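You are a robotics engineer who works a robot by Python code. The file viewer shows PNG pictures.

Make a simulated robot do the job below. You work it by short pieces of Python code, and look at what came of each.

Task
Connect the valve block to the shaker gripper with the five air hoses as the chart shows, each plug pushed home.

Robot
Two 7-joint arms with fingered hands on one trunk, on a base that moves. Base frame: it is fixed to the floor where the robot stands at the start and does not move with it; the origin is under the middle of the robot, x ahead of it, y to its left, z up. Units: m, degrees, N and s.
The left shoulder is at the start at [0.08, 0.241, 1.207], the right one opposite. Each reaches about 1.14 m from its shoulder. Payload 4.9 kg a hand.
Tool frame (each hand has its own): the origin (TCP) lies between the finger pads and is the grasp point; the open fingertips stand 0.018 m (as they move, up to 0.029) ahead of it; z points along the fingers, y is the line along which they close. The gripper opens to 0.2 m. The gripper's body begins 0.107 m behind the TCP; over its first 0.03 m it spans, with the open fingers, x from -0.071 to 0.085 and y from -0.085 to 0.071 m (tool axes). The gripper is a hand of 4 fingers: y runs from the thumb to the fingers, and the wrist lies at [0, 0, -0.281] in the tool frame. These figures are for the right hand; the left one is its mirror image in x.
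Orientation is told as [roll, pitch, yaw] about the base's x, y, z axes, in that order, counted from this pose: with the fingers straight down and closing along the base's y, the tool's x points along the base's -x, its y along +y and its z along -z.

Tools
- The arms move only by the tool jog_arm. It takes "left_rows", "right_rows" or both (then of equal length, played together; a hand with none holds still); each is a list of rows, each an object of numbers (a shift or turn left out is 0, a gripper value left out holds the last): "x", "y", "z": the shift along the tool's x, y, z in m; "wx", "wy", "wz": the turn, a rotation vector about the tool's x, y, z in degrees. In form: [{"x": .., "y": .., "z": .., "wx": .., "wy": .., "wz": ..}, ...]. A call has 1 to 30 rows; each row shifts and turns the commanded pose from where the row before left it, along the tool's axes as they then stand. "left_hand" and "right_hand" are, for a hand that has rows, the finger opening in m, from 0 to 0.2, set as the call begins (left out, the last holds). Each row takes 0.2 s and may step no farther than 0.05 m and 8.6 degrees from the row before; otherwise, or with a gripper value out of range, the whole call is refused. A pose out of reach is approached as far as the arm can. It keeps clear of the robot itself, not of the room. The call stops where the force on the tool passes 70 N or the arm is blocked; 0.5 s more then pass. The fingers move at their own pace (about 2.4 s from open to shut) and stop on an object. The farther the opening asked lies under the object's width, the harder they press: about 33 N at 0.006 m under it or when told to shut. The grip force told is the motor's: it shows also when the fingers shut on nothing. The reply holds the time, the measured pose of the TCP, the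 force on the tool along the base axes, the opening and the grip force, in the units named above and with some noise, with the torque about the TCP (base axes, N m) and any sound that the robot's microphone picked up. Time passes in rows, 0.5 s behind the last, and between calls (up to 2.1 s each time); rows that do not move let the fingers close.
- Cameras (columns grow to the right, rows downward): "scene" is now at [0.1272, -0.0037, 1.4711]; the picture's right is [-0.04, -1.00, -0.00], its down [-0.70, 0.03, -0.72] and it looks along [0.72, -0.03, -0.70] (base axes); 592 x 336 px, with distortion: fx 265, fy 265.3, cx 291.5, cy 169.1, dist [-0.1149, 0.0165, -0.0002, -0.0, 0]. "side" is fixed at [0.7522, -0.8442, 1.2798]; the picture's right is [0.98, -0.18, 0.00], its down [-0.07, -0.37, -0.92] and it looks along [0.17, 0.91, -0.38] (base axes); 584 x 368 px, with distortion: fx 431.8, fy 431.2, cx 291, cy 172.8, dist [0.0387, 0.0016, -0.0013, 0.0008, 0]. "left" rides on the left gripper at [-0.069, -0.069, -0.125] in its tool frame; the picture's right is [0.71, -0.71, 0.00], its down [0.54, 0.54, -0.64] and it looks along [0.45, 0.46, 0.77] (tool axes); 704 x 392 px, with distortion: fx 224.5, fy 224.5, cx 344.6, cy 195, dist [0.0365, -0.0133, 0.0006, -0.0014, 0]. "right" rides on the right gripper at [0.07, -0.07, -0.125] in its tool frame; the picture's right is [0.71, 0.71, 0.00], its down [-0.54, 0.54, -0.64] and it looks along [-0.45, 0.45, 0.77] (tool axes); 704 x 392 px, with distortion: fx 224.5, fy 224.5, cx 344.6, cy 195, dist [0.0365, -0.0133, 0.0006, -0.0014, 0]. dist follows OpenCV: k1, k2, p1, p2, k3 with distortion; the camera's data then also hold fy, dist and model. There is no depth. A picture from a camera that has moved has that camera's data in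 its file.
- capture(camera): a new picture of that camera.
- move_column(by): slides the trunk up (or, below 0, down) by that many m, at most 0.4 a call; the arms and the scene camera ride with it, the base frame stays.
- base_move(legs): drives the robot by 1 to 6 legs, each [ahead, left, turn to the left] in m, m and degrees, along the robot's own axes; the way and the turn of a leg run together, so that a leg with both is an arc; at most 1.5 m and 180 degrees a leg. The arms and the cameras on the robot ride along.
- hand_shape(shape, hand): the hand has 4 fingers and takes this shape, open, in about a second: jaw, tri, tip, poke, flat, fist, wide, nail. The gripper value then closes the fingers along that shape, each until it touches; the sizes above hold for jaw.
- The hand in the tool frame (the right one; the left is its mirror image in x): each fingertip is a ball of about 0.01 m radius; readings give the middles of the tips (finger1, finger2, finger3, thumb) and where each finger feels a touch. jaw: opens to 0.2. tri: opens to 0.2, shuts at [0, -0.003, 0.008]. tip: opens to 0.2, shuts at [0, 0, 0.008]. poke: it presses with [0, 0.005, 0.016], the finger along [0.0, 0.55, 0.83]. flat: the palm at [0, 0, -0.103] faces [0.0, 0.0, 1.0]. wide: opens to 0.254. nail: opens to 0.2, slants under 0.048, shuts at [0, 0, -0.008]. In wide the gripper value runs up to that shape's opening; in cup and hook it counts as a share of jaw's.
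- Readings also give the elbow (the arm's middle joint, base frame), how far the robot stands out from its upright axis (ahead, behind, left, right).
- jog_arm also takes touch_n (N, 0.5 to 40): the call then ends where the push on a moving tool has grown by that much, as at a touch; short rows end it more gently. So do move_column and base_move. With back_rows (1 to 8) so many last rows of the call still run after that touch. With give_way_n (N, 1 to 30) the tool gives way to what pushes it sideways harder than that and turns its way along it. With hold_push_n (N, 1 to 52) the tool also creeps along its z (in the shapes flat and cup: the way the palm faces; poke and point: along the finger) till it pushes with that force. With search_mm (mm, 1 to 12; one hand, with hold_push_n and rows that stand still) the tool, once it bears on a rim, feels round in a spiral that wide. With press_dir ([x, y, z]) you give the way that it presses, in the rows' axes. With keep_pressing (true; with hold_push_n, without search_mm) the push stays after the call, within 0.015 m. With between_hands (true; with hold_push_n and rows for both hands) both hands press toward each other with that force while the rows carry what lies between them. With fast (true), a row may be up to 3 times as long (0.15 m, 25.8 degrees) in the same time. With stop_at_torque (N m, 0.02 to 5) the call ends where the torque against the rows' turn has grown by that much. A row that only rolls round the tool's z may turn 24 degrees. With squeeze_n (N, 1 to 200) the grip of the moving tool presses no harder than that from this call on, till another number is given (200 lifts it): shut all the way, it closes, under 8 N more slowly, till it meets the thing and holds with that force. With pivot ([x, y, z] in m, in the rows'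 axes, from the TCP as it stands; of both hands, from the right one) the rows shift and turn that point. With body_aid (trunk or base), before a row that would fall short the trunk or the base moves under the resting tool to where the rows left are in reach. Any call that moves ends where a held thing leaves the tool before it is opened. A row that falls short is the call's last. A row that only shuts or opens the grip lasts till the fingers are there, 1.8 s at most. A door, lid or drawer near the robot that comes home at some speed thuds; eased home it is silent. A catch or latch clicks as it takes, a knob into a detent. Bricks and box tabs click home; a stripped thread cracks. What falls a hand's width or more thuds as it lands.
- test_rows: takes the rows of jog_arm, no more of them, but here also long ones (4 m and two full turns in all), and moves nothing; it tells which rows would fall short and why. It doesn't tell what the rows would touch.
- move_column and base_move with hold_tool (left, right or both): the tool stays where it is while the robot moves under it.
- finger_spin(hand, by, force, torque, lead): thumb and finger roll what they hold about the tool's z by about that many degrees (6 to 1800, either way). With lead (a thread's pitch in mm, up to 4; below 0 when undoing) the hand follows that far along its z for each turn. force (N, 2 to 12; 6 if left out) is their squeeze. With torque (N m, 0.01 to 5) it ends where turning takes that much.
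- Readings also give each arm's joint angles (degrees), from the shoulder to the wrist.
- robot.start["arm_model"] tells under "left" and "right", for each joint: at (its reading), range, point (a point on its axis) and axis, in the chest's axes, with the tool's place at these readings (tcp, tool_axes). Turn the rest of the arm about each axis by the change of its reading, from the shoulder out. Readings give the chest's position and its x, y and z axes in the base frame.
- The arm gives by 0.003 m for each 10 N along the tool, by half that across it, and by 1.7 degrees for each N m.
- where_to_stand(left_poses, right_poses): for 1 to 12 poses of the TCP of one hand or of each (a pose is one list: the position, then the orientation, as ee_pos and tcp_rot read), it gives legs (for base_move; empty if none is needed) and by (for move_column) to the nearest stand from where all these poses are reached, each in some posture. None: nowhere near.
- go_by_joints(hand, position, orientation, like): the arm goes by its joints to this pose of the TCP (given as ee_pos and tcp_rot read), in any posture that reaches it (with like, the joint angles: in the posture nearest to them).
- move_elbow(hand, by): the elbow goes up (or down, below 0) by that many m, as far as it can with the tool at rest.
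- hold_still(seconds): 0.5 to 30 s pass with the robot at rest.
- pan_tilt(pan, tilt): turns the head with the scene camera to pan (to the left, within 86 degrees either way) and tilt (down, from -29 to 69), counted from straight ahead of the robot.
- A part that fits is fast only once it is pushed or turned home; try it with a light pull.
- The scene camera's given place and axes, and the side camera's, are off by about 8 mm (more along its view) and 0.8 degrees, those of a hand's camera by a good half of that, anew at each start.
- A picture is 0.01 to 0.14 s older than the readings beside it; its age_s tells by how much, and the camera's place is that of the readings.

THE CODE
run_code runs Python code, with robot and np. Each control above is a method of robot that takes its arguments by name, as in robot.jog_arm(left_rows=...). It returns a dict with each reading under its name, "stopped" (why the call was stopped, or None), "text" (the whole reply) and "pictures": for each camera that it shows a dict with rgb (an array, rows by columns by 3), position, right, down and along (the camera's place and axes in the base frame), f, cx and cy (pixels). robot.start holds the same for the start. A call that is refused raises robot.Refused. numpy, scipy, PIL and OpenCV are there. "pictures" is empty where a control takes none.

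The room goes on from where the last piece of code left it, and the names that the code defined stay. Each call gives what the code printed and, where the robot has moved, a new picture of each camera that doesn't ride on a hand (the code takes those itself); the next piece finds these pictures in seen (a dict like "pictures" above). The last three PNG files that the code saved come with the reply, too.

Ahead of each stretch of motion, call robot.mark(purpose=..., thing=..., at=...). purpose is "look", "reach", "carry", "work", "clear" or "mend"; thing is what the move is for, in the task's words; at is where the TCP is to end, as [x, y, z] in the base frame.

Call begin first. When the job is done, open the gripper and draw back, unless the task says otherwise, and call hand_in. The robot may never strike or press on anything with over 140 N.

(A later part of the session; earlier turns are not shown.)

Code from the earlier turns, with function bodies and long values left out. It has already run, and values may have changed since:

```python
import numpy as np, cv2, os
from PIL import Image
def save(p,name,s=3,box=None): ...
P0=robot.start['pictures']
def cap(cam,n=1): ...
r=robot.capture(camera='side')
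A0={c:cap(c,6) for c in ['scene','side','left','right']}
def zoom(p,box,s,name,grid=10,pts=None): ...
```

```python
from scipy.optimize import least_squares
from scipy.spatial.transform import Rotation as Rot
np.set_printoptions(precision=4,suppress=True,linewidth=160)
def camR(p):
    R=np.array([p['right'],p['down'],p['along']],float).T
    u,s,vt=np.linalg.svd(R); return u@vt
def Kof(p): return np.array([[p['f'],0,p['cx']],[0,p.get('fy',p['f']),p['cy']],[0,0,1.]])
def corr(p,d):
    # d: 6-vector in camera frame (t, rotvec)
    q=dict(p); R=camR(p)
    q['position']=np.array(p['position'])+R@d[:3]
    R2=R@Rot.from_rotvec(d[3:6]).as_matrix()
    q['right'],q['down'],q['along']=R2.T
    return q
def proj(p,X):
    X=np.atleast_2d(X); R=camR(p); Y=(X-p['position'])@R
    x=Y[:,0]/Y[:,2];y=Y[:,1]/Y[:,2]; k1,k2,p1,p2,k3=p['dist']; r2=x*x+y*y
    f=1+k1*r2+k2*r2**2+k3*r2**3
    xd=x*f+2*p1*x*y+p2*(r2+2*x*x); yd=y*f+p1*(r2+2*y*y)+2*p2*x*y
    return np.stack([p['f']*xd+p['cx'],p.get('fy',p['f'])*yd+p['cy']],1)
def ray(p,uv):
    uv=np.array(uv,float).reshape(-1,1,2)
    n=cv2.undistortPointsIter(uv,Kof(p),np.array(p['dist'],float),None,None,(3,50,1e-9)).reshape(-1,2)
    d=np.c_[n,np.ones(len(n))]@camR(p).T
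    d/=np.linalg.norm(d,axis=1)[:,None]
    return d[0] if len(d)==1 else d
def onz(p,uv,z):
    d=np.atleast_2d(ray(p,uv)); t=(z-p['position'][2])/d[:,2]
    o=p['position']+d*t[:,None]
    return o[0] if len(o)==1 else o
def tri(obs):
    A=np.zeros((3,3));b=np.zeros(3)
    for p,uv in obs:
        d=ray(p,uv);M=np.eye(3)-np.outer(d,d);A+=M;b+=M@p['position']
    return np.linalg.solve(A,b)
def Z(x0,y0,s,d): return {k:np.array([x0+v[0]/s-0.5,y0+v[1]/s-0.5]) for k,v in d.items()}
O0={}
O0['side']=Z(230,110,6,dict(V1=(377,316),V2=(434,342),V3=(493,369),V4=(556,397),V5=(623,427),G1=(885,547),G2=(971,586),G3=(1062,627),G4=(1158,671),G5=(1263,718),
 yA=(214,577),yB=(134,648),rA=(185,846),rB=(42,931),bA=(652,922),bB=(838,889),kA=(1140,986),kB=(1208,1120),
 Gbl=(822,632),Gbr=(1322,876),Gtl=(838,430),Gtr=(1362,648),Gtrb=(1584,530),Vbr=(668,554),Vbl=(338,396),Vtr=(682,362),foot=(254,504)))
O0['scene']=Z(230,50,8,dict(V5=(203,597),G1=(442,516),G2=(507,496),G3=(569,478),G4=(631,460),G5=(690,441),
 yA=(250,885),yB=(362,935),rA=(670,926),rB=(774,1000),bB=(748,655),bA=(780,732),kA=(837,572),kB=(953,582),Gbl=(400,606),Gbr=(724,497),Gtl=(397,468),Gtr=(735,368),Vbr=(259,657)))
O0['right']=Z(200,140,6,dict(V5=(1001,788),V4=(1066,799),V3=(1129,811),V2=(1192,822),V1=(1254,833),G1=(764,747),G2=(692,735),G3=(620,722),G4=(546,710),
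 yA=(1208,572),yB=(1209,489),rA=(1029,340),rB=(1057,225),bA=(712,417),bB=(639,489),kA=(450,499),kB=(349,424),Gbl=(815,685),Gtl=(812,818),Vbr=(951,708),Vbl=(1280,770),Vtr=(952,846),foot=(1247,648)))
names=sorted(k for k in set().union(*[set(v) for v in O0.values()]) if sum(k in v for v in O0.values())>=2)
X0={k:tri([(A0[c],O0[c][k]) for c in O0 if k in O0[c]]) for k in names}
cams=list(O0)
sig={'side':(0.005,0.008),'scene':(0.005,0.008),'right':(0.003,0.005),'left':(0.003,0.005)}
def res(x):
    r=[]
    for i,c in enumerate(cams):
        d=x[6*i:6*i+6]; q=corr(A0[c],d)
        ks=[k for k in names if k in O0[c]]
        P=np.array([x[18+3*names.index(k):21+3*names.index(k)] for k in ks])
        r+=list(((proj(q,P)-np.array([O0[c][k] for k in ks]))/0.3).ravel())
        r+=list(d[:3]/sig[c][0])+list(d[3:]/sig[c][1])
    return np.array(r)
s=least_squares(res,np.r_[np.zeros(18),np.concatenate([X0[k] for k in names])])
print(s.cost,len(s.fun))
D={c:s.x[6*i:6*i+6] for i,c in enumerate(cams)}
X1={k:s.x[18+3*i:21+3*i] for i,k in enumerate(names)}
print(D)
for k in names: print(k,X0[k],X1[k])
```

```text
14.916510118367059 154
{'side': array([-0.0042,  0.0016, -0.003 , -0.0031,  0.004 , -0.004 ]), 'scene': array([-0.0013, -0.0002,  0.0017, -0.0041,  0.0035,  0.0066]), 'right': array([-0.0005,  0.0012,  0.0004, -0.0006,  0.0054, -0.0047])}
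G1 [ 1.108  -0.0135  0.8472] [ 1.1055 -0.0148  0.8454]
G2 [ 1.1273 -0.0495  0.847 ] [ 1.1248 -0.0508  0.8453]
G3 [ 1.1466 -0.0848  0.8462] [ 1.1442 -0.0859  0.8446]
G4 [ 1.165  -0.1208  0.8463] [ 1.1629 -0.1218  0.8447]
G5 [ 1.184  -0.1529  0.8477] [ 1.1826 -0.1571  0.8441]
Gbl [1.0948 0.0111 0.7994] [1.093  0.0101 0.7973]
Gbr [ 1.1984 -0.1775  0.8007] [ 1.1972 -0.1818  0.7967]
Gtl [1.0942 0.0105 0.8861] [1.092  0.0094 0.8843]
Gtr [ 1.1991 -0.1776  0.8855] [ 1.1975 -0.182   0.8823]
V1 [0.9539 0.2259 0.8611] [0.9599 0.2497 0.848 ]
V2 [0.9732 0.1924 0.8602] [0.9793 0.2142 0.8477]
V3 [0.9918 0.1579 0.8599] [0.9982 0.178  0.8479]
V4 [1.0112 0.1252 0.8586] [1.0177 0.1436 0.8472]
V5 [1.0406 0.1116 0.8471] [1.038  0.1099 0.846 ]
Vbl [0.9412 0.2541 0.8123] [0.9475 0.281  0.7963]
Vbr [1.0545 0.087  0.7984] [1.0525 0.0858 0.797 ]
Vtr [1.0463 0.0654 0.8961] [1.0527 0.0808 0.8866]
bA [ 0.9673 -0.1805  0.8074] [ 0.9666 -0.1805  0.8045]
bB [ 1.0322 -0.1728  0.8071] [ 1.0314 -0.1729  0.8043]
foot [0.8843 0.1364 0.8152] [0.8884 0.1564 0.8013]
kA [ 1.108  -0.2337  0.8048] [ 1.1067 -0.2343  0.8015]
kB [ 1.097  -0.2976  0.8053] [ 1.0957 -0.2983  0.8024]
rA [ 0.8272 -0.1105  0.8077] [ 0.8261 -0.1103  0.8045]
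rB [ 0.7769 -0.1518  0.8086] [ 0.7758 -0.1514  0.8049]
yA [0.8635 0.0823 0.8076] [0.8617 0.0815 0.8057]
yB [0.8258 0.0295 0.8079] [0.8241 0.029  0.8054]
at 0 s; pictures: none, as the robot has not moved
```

```python
C0={c:corr(A0[c],D[c]) for c in cams}; C0['left']=A0['left']
th=np.radians(28.4); U=np.array([np.cos(th),np.sin(th),0]); V=np.array([-np.sin(th),np.cos(th),0]); W=np.array([0,0,1.])
def T(X): X=np.array(X); return np.stack([X@U,X@V,X@W],-1)
def B(t): t=np.array(t,float); return t[...,0,None]*U+t[...,1,None]*V+t[...,2,None]*W
for k in names: print(k,T(X1[k]))
def ortho(p,z,u0=0.45,u1=1.2,v0=-1.05,v1=0.45,s=1200,name=None,g=0.05):
    vs=v1-np.arange(int((v1-v0)*s))/s; us=u1-np.arange(int((u1-u0)*s))/s
    VV,UU=np.meshgrid(vs,us)
    X=UU[...,None]*U+VV[...,None]*V+z*W
    Xf=X.reshape(-1,3)
    uv=proj(p,Xf); Y=(Xf-p['position'])@camR(p)
    uv[(Y[:,2]<0.01)|(np.hypot(Y[:,0],Y[:,1])/np.abs(Y[:,2])>1.9)]=-100
    uv=uv.reshape(X.shape[0],X.shape[1],2).astype(np.float32)
    im=cv2.remap(p['rgb'],uv[...,0],uv[...,1],cv2.INTER_CUBIC)
    for v in np.arange(np.ceil(v0/g)*g,v1,g):
        x=int(round((v1-v)*s)); cv2.line(im,(x,0),(x,10),(255,255,0),1); cv2.putText(im,('%.2f' if g>=0.01 else '%.3f')%v,(x-18,22),0,0.4,(255,255,0),1)
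    for u in np.arange(np.ceil(u0/g)*g,u1,g):
        y=int(round((u1-u)*s)); cv2.line(im,(0,y),(10,y),(255,255,0),1); cv2.putText(im,('%.2f' if g>=0.01 else '%.3f')%u,(12,y+4),0,0.4,(255,255,0),1)
    if name: Image.fromarray(im).save(name)
    return im
ortho(C0['scene'],0.799,name='a.png');ortho(C0['left'],0.799,name='b.png');ortho(C0['side'],0.799,name='c.png');
```

```text
G1 [ 0.9654 -0.5388  0.8454]
G2 [ 0.9653 -0.5796  0.8453]
G3 [ 0.9656 -0.6198  0.8446]
G4 [ 0.965  -0.6603  0.8447]
G5 [ 0.9655 -0.7007  0.8441]
Gbl [ 0.9663 -0.5109  0.7973]
Gbr [ 0.9667 -0.7293  0.7967]
Gtl [ 0.965  -0.5112  0.8843]
Gtr [ 0.9668 -0.7296  0.8823]
V1 [ 0.9631 -0.2369  0.848 ]
V2 [ 0.9634 -0.2773  0.8477]
V3 [ 0.9627 -0.3182  0.8479]
V4 [ 0.9635 -0.3577  0.8472]
V5 [ 0.9654 -0.397   0.846 ]
Vbl [ 0.9671 -0.2035  0.7963]
Vbr [ 0.9667 -0.4251  0.797 ]
Vtr [ 0.9644 -0.4297  0.8866]
bA [ 0.7645 -0.6185  0.8045]
bB [ 0.825  -0.6426  0.8043]
foot [ 0.8558 -0.285   0.8013]
kA [ 0.8621 -0.7325  0.8015]
kB [ 0.8219 -0.7836  0.8024]
rA [ 0.6742 -0.4899  0.8045]
rB [ 0.6105 -0.5022  0.8049]
yA [ 0.7967 -0.3381  0.8057]
yB [ 0.7388 -0.3664  0.8054]
at 0 s; pictures: a.png, b.png, c.png
```

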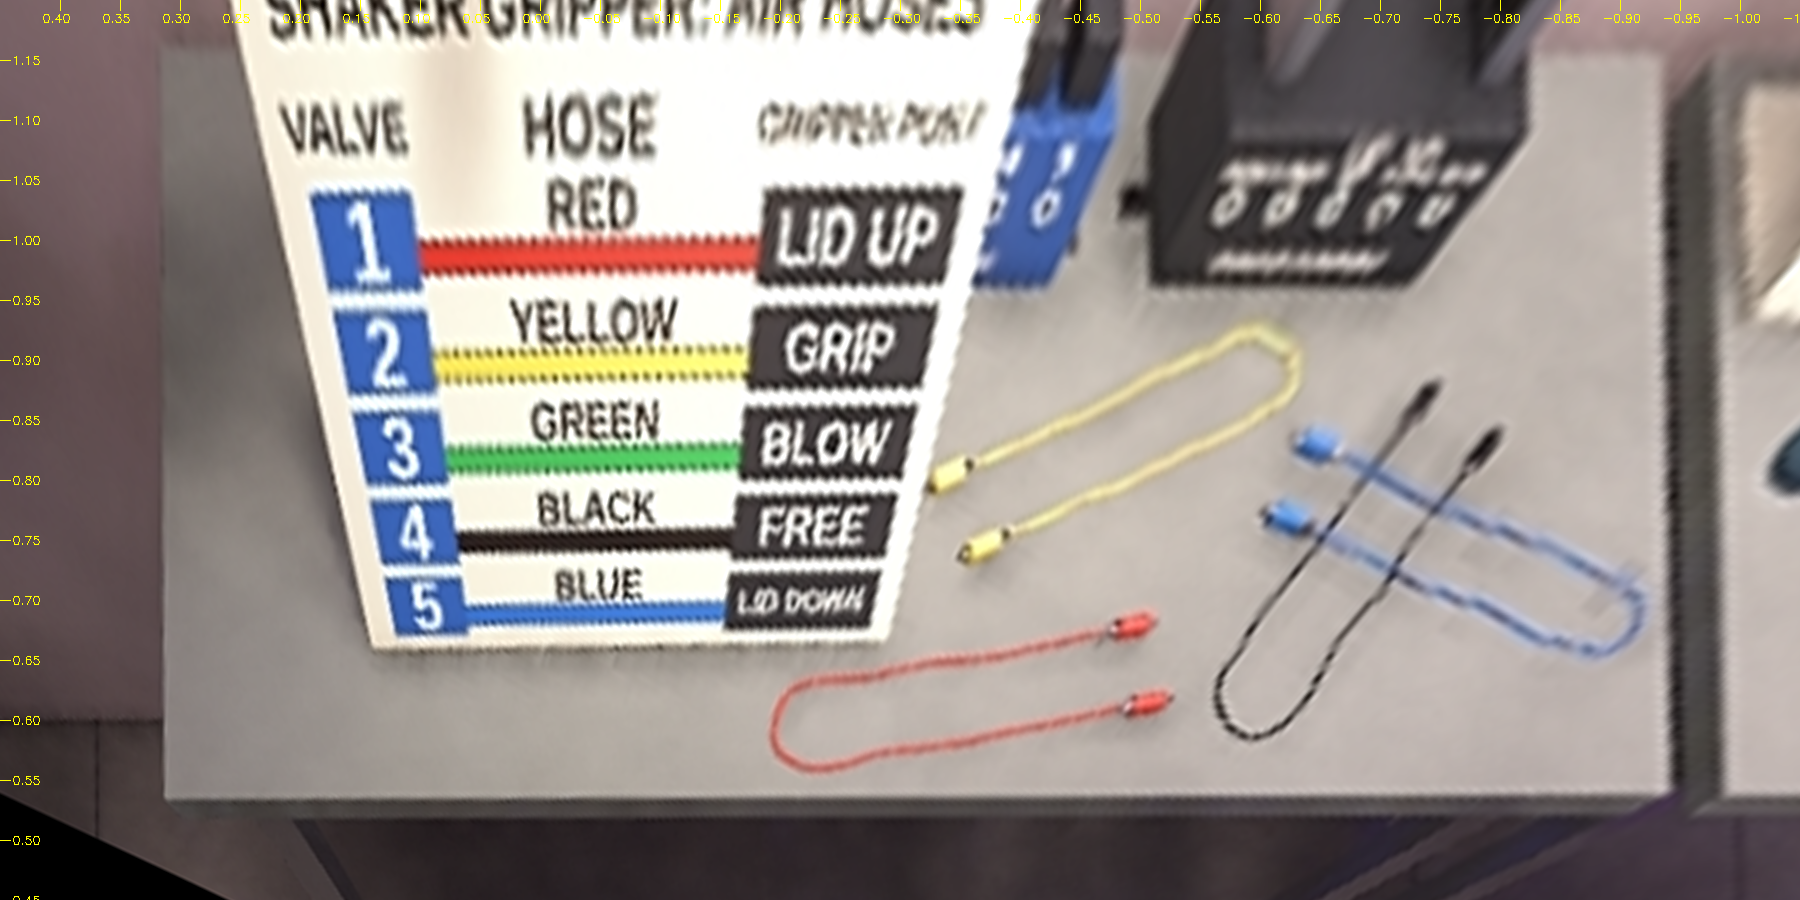

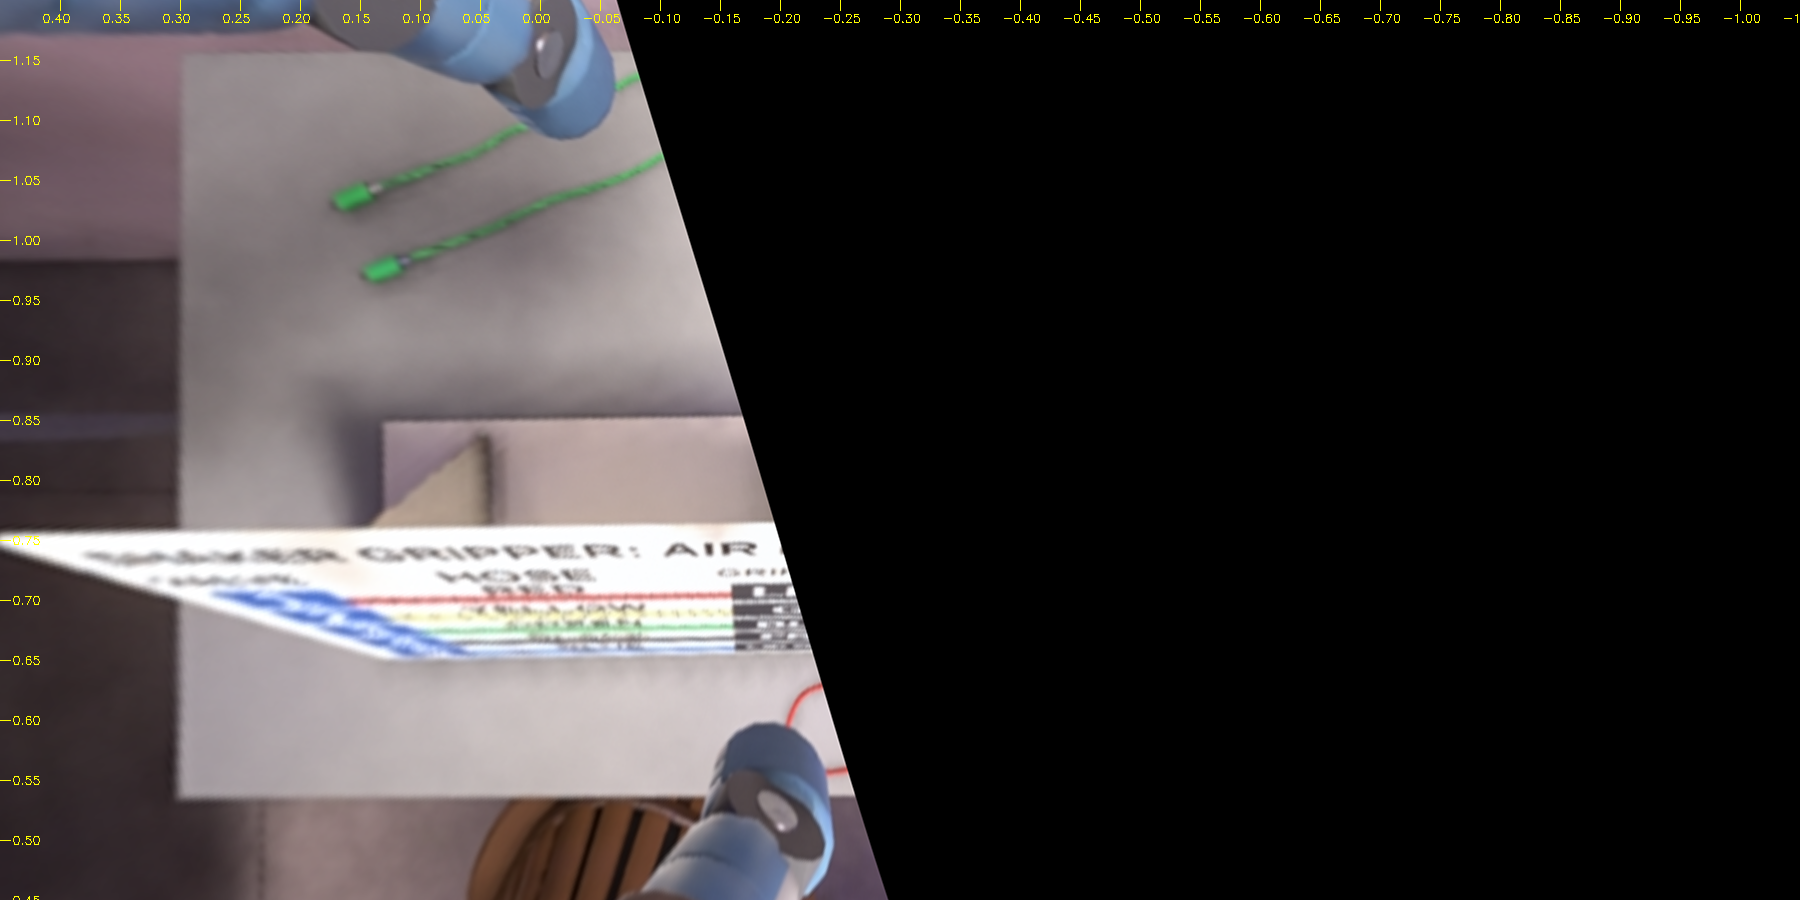

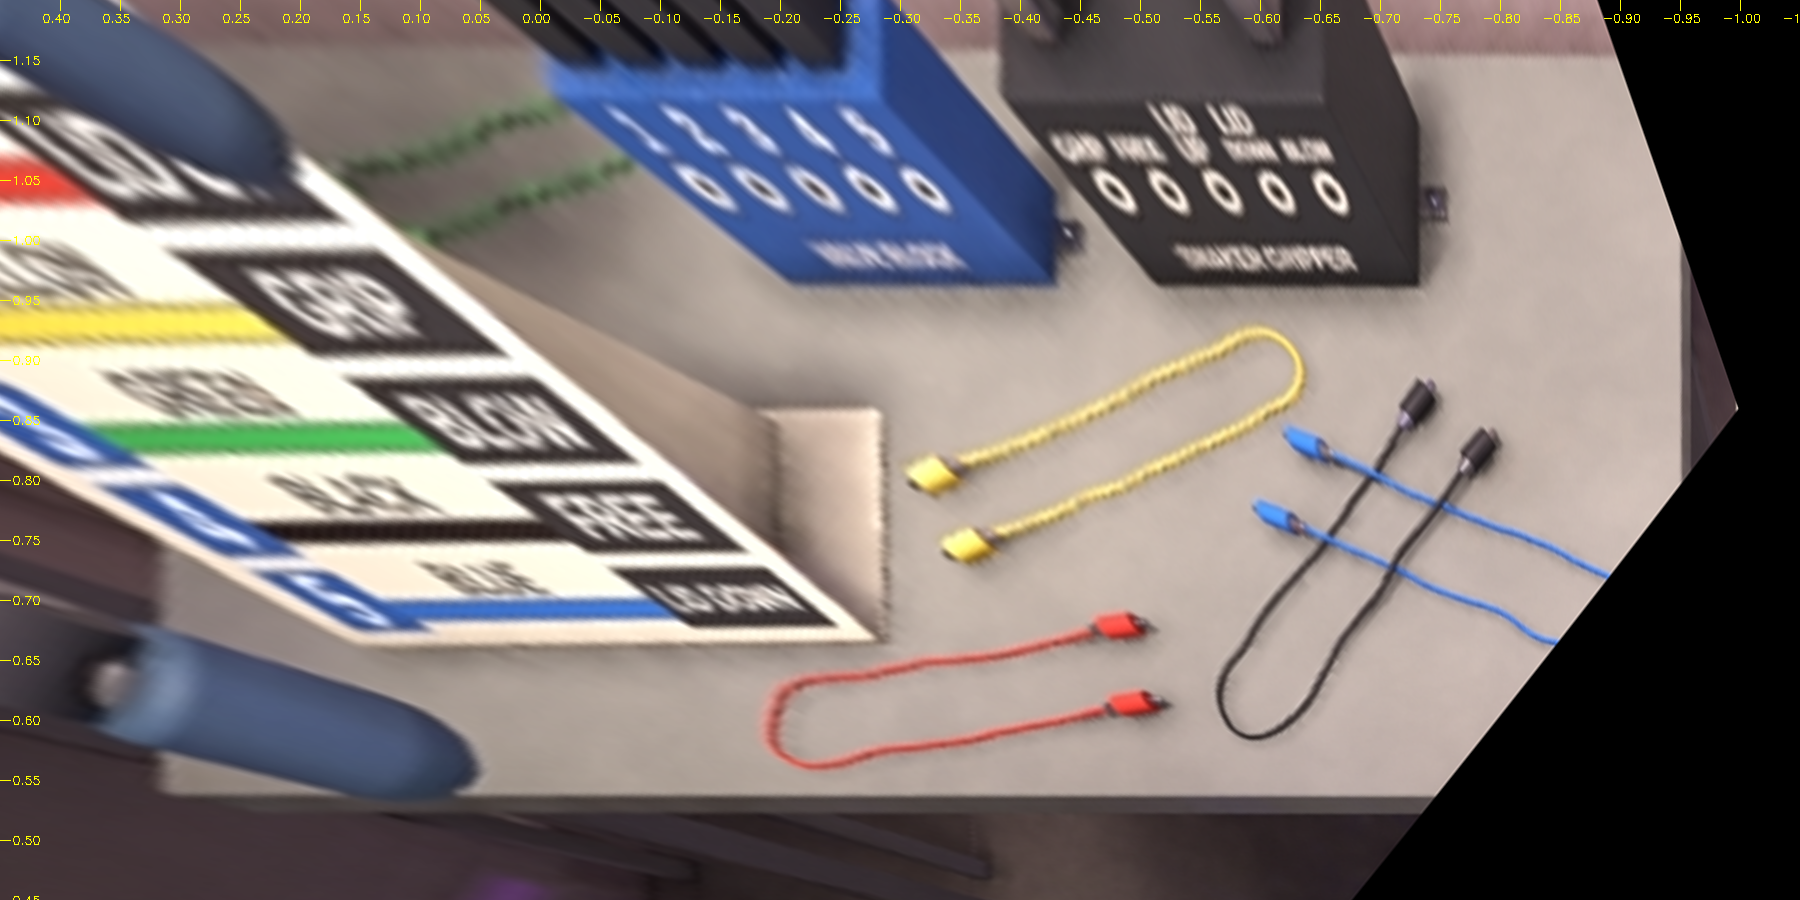

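```python
robot.mark(purpose='reach',thing='air hose plug',at=[0.665,-0.377,1.152])
r=robot.hand_shape(shape='nail',hand='right')
print(r['text'])
R1=r
A1={c:cap(c,3) for c in ['scene','side','right']}
save(A1['scene'],'a.png',2.5);save(A1['side'],'b.png',2.5);save(A1['right'],'c.png',2)
```

```text
time_s: 0.9
left_ee_pos: [0.7657, 0.335, 1.1769]
left_tcp_rot: [0.1, 0.1, 0.0]
left_force: [-0.4, -0.1, 0.3]
left_moment: [-0.01, 0.01, 0.04]
left_opening: 0.1999
left_gripper_force: 0.2
left_shape: jaw
left_fingertips: [[-0.1101, 0.0001, 0.0074], [-0.0005, 0.1102, 0.0073], [0.1102, -0.0002, 0.0078], [0.0007, -0.1093, 0.0078]]
left_joint angles: [45.7, 106.7, -77.9, 75.3, -76.5, 105.4, -56.8]
left_elbow: [0.4058, 0.5163, 1.3475]
right_ee_pos: [0.6652, -0.3774, 1.1524]
right_tcp_rot: [0.0, 0.1, 0.0]
right_force: [-0.1, 0.2, 0.9]
right_moment: [0.01, 0.01, -0.01]
right_opening: 0.1998
right_gripper_force: 0.1
right_shape: nail
right_fingertips: [[0.1401, 0.0002, -0.0085], [-0.0005, 0.1091, 0.0077], [-0.1403, 0.0001, -0.0086], [-0.0003, -0.1102, 0.008]]
right_joint angles: [56.7, 93.7, -63.9, 96.0, 96.9, -115.3, -48.3]
right_elbow: [0.3568, -0.5924, 1.2523]
trunk travel left (down, up): [-0.225, 0.615]
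robot x, y, heading: [-0.0009, 0.0024, 0.1]
stands out: [0.887, 0.3, 0.596, 0.679]
chest position: [0.0065, -0.0002, 1.2076]
chest axes: [[1.0, 0.0, -0.0051], [0.0, 1.0, 0.0003], [0.0051, -0.0003, 1.0]]
head pan, tilt: [-2.1, 43.8]
at 1 s; pictures: scene, side, a.png, b.png, c.png
```

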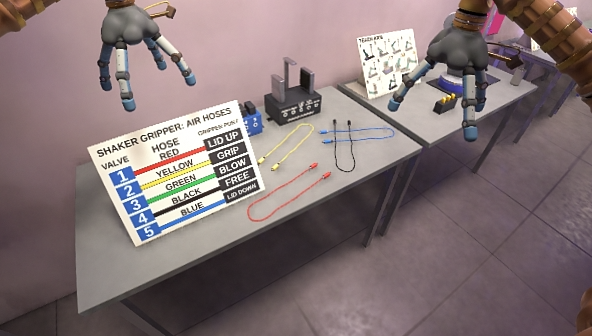

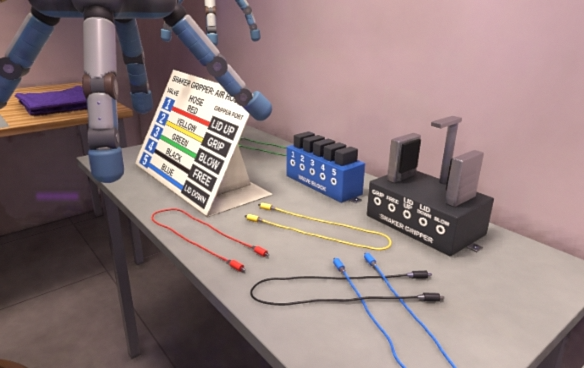

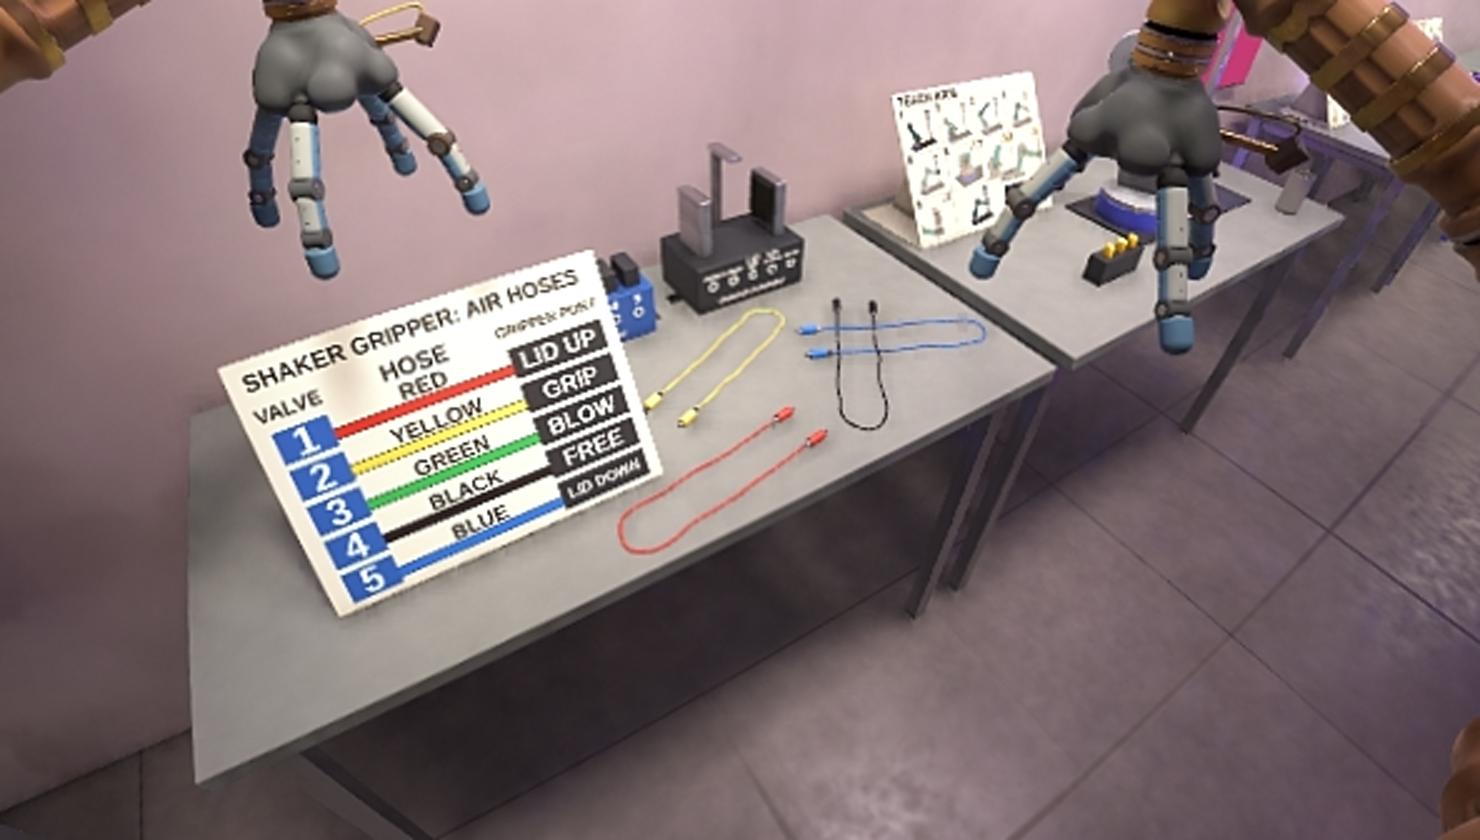

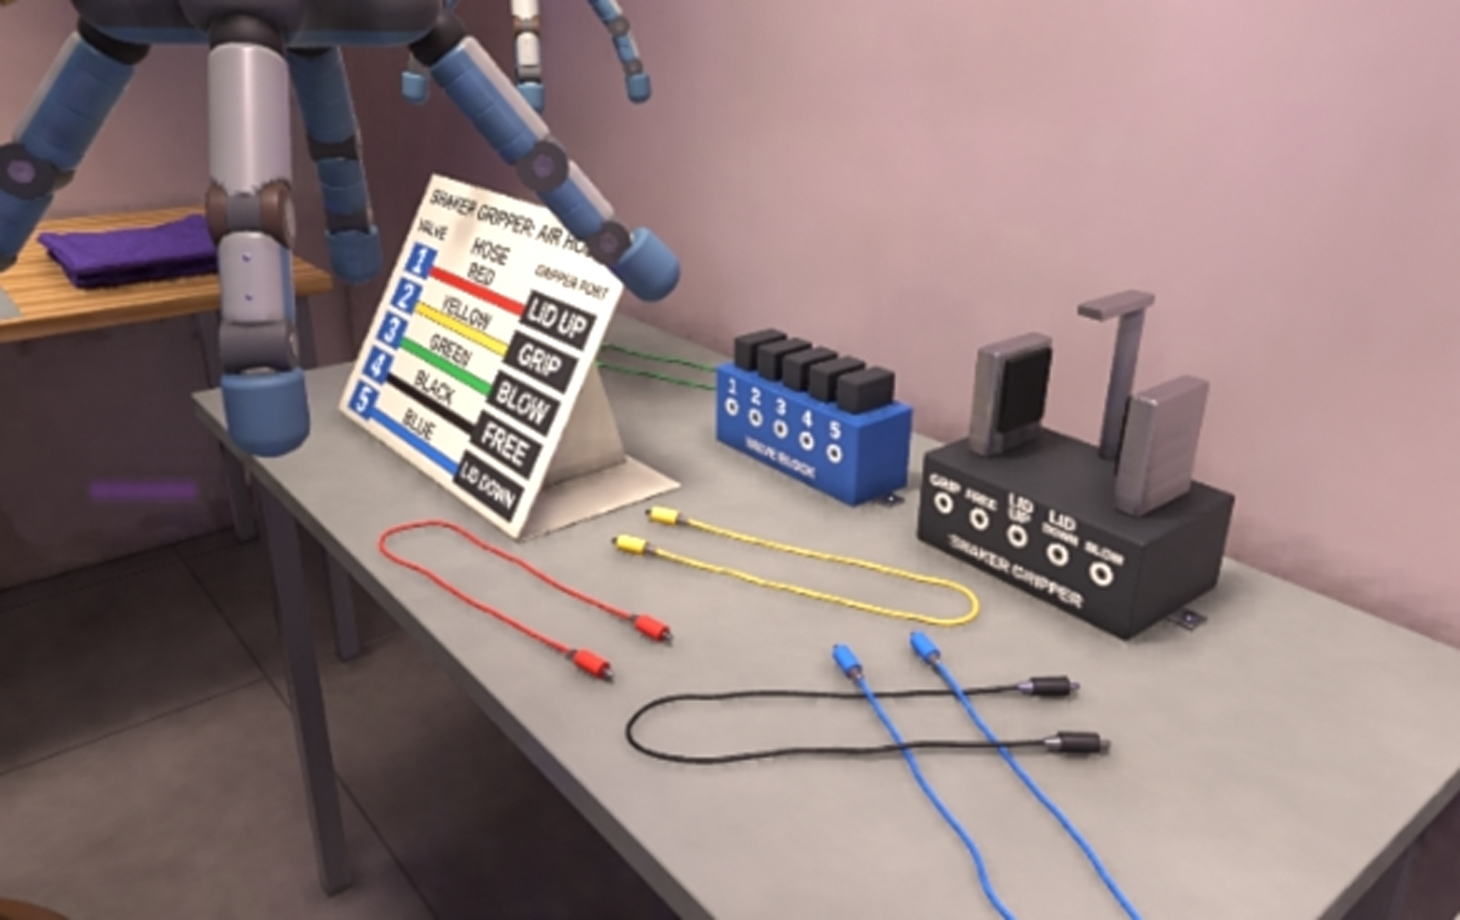

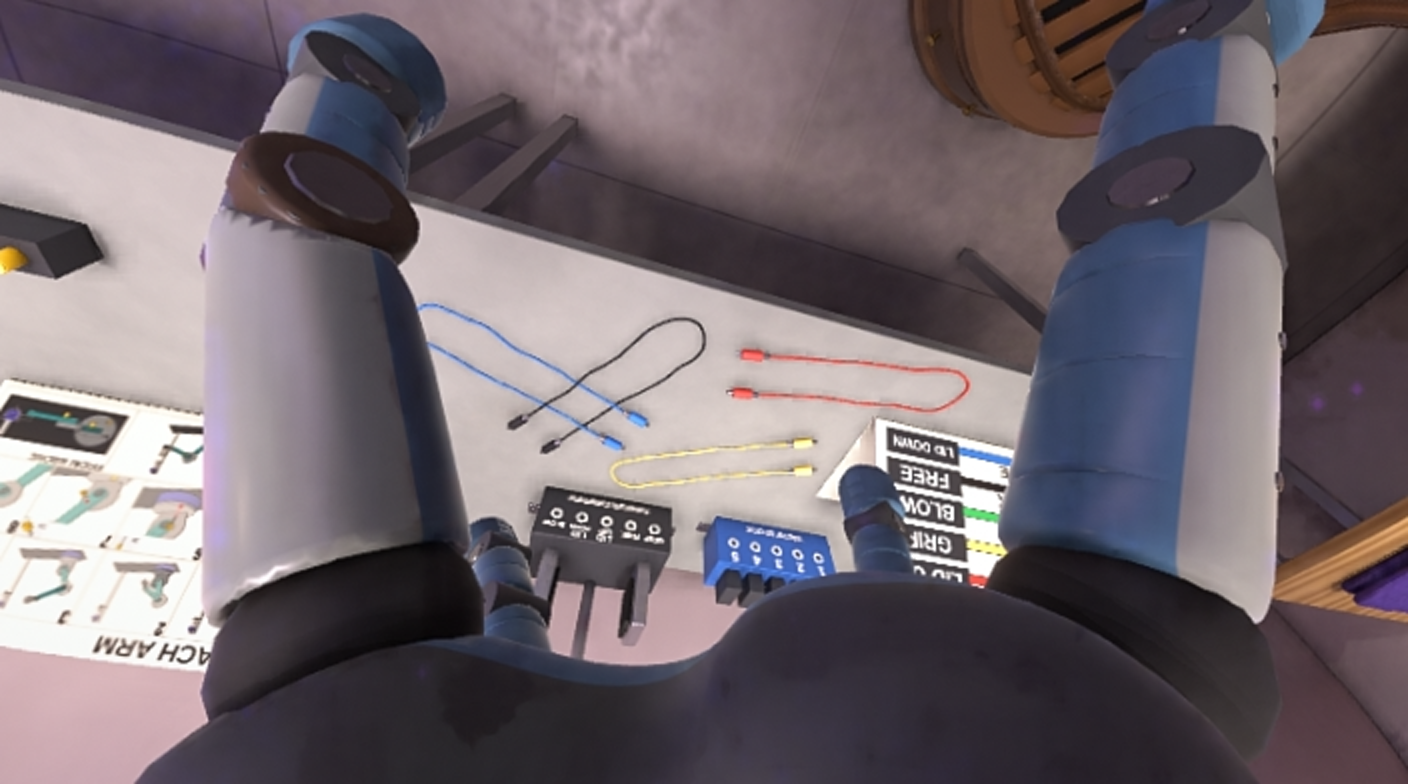

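```python
def toolR(rpy):
    return Rot.from_euler('xyz',rpy,degrees=True).as_matrix()@np.diag([-1,1,-1.])
def rpy_of(R): return Rot.from_matrix(R@np.diag([-1,1,-1.])).as_euler('xyz',degrees=True)
# rectify the side picture onto the right hand's x-z plane
def planeview(p,o,ex,ey,x0,x1,y0,y1,s=4000,g=0.01,name=None):
    xs=x0+np.arange(int((x1-x0)*s))/s; ys=y0+np.arange(int((y1-y0)*s))/s
    XX,YY=np.meshgrid(xs,ys)
    X=o+XX[...,None]*ex+YY[...,None]*ey
    uv=proj(p,X.reshape(-1,3)).reshape(X.shape[0],X.shape[1],2).astype(np.float32)
    im=cv2.remap(p['rgb'],uv[...,0],uv[...,1],cv2.INTER_CUBIC)
    if g:
      for v in np.arange(np.ceil(x0/g)*g,x1,g):
        x=int(round((v-x0)*s)); cv2.line(im,(x,0),(x,10),(255,255,0),1); cv2.putText(im,'%d'%round(v*1000),(x-12,22),0,0.35,(255,255,0),1)
      for v in np.arange(np.ceil(y0/g)*g,y1,g):
        y=int(round((v-y0)*s)); cv2.line(im,(0,y),(10,y),(255,255,0),1); cv2.putText(im,'%d'%round(v*1000),(12,y+4),0,0.35,(255,255,0),1)
    if name: Image.fromarray(im).save(name)
    return im
Rt=toolR(robot.start['right_tcp_rot']); pt=np.array(robot.start['right_ee_pos'])
i1=planeview(C0['side'],pt,-Rt[:,0],Rt[:,2],-0.12,0.17,-0.14,0.04)
i2=planeview(corr(A1['side'],D['side']),pt,-Rt[:,0],Rt[:,2],-0.12,0.17,-0.14,0.04)
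Image.fromarray(np.vstack([i1,i2])).save('a.png')
zoom(A0['scene'],(380,0,540,150),8,'b.png')
zoom(A0['scene'],(80,0,260,260),6,'c.png');
```

```text
at 1 s; pictures: a.png, b.png, c.png
```

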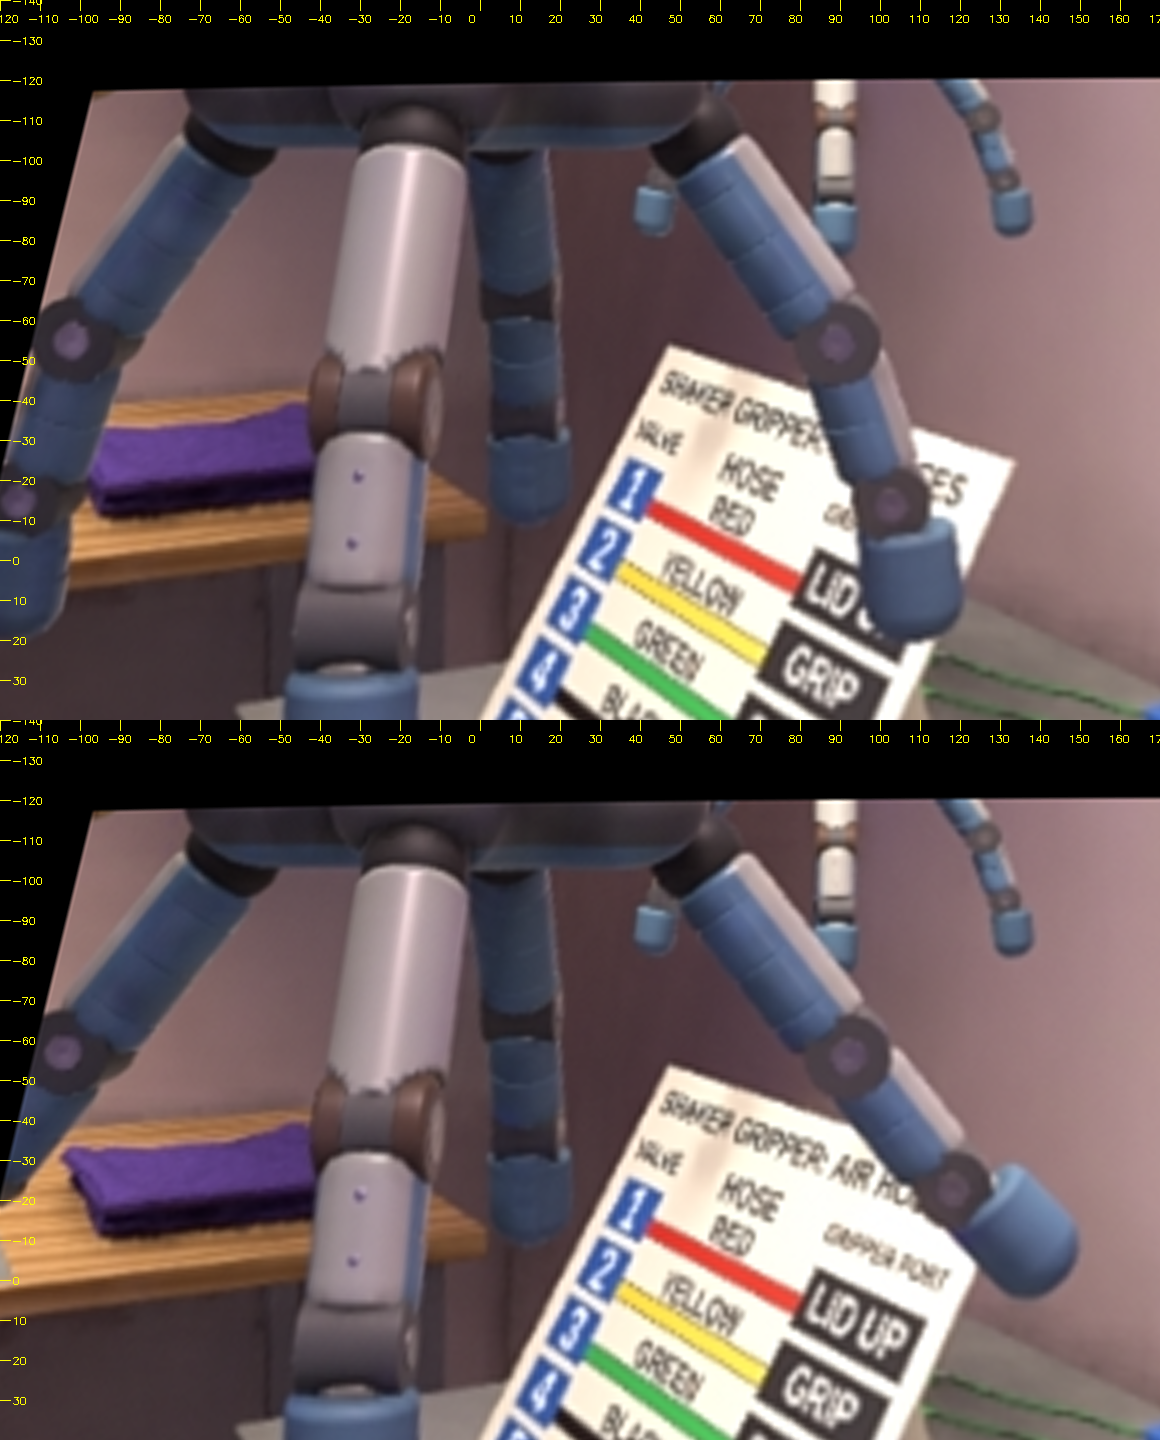

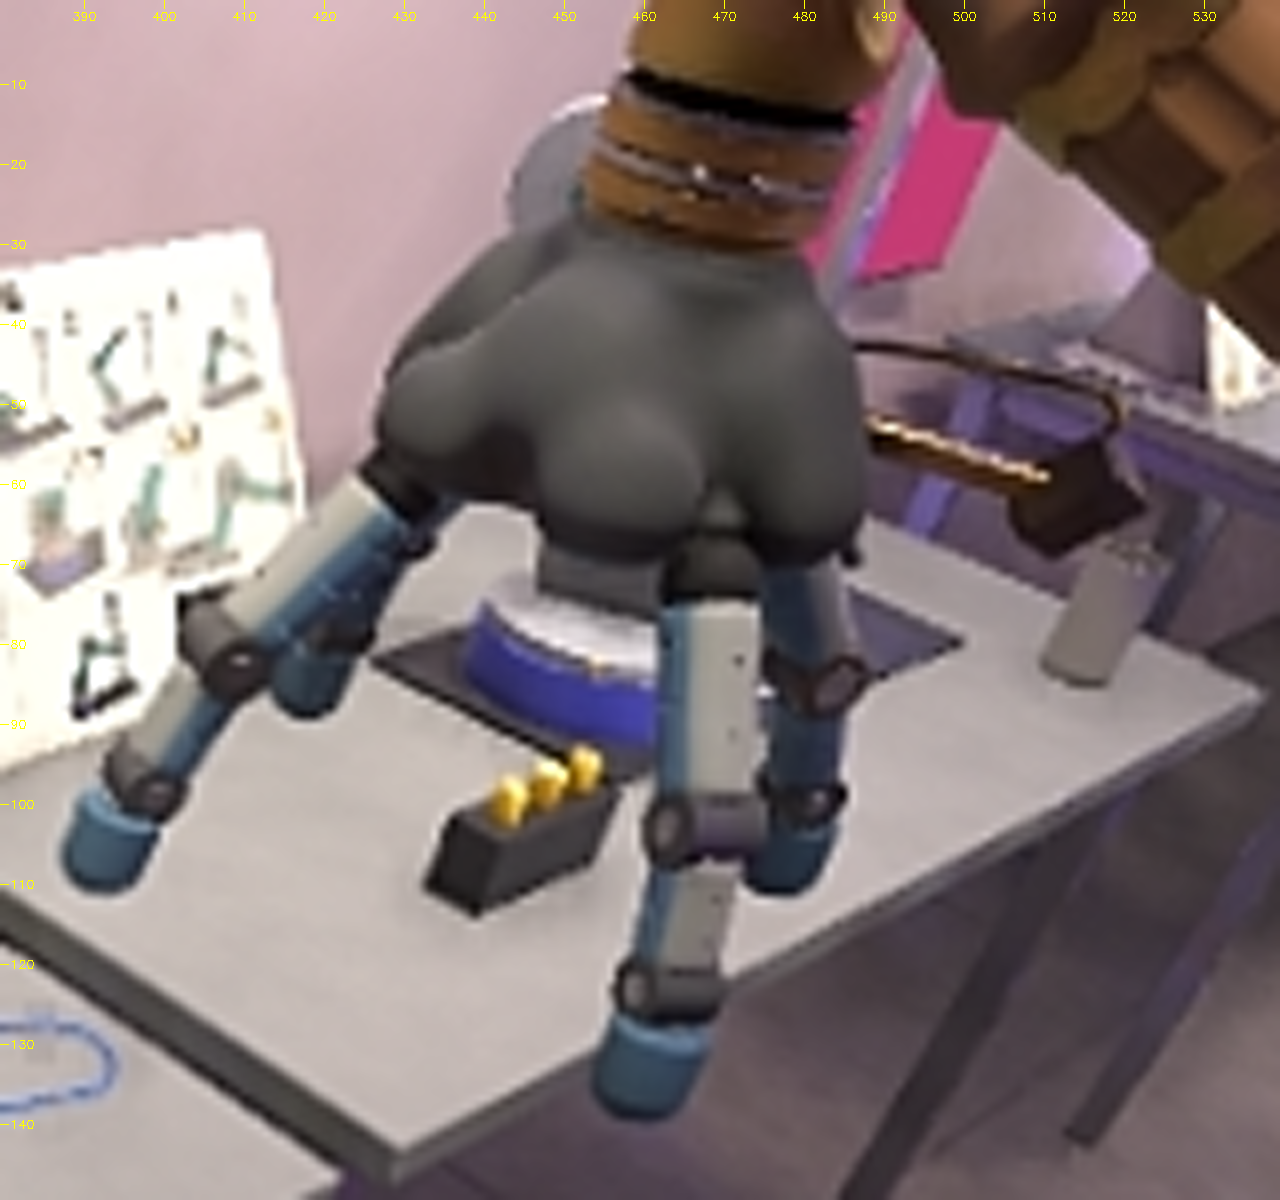

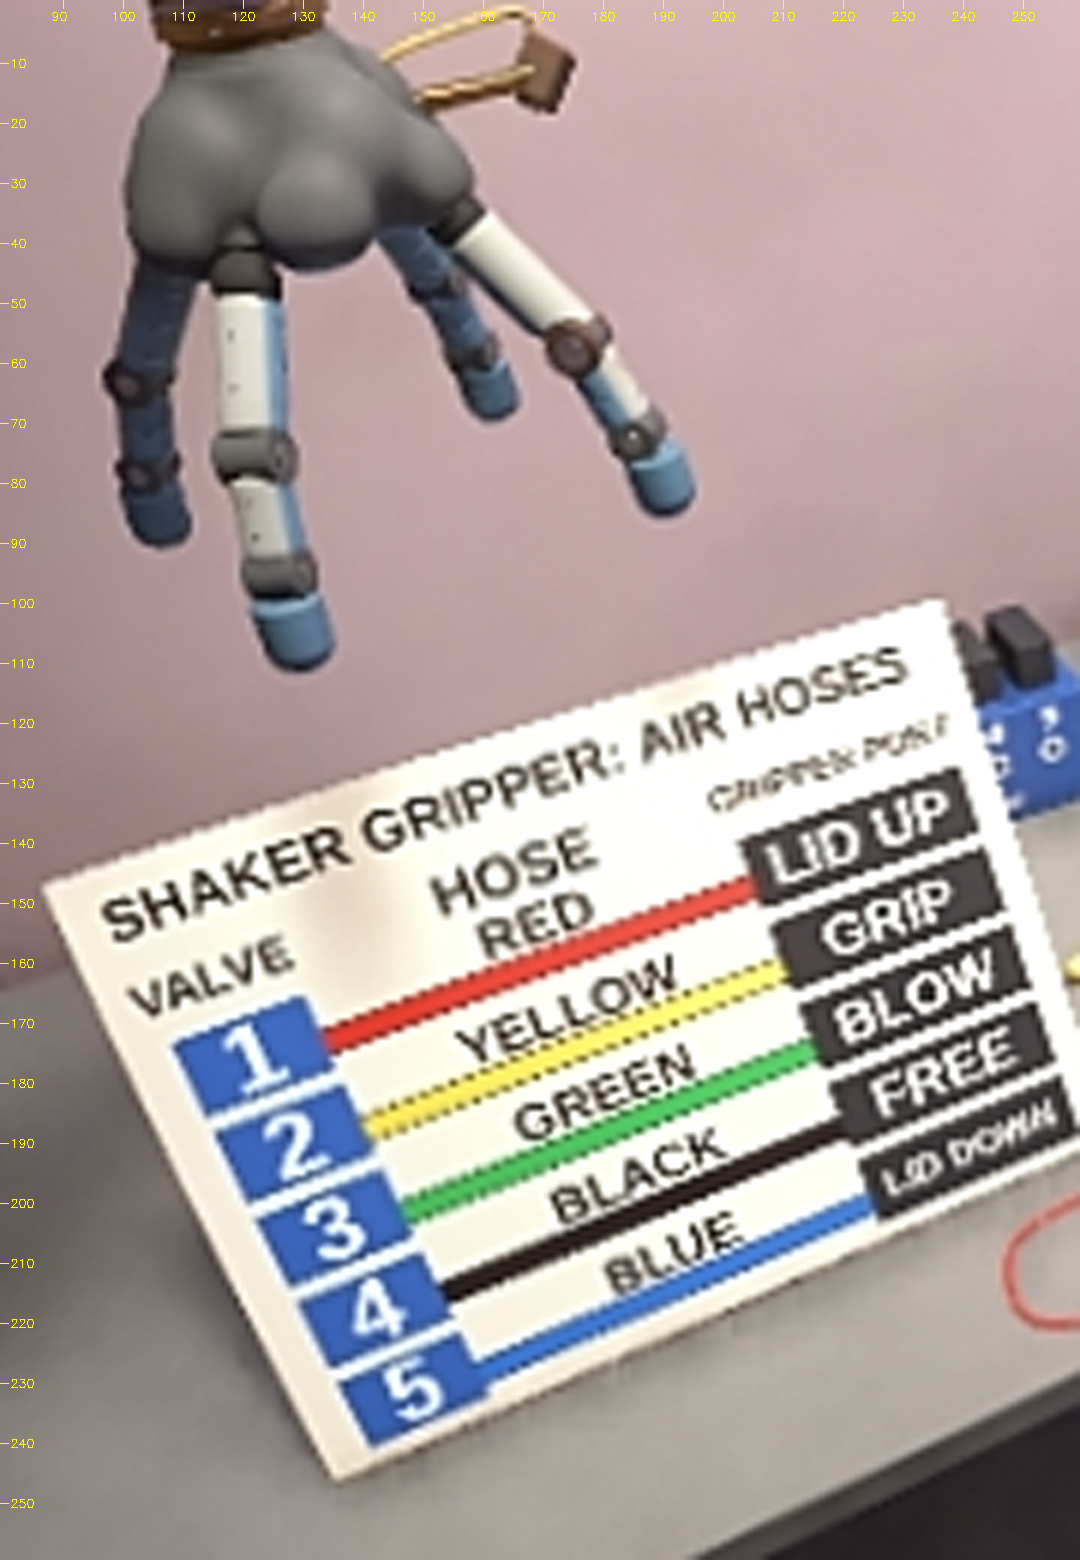

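```python
C1={c:corr(A1[c],D[c]) for c in A1}
zoom(C1['side'],(160,50,300,230),7,'a.png')
zoom(C1['right'],(250,220,430,335),9,'b.png')
ims=[]
for k in ['kA','kB','rA','rB']:
    ims.append(planeview(C0['side'],X1[k],np.array([0.985,-0.17,0]) if k[0]=='k' else np.array([0.985,-0.17,0]),camR(C0['side'])[:,1],-0.04,0.04,-0.02,0.02,s=10000,g=0.005))
Image.fromarray(np.vstack([np.hstack(ims[:2]),np.hstack(ims[2:])])).save('c.png')
```

```text
at 1 s; pictures: a.png, b.png, c.png
```

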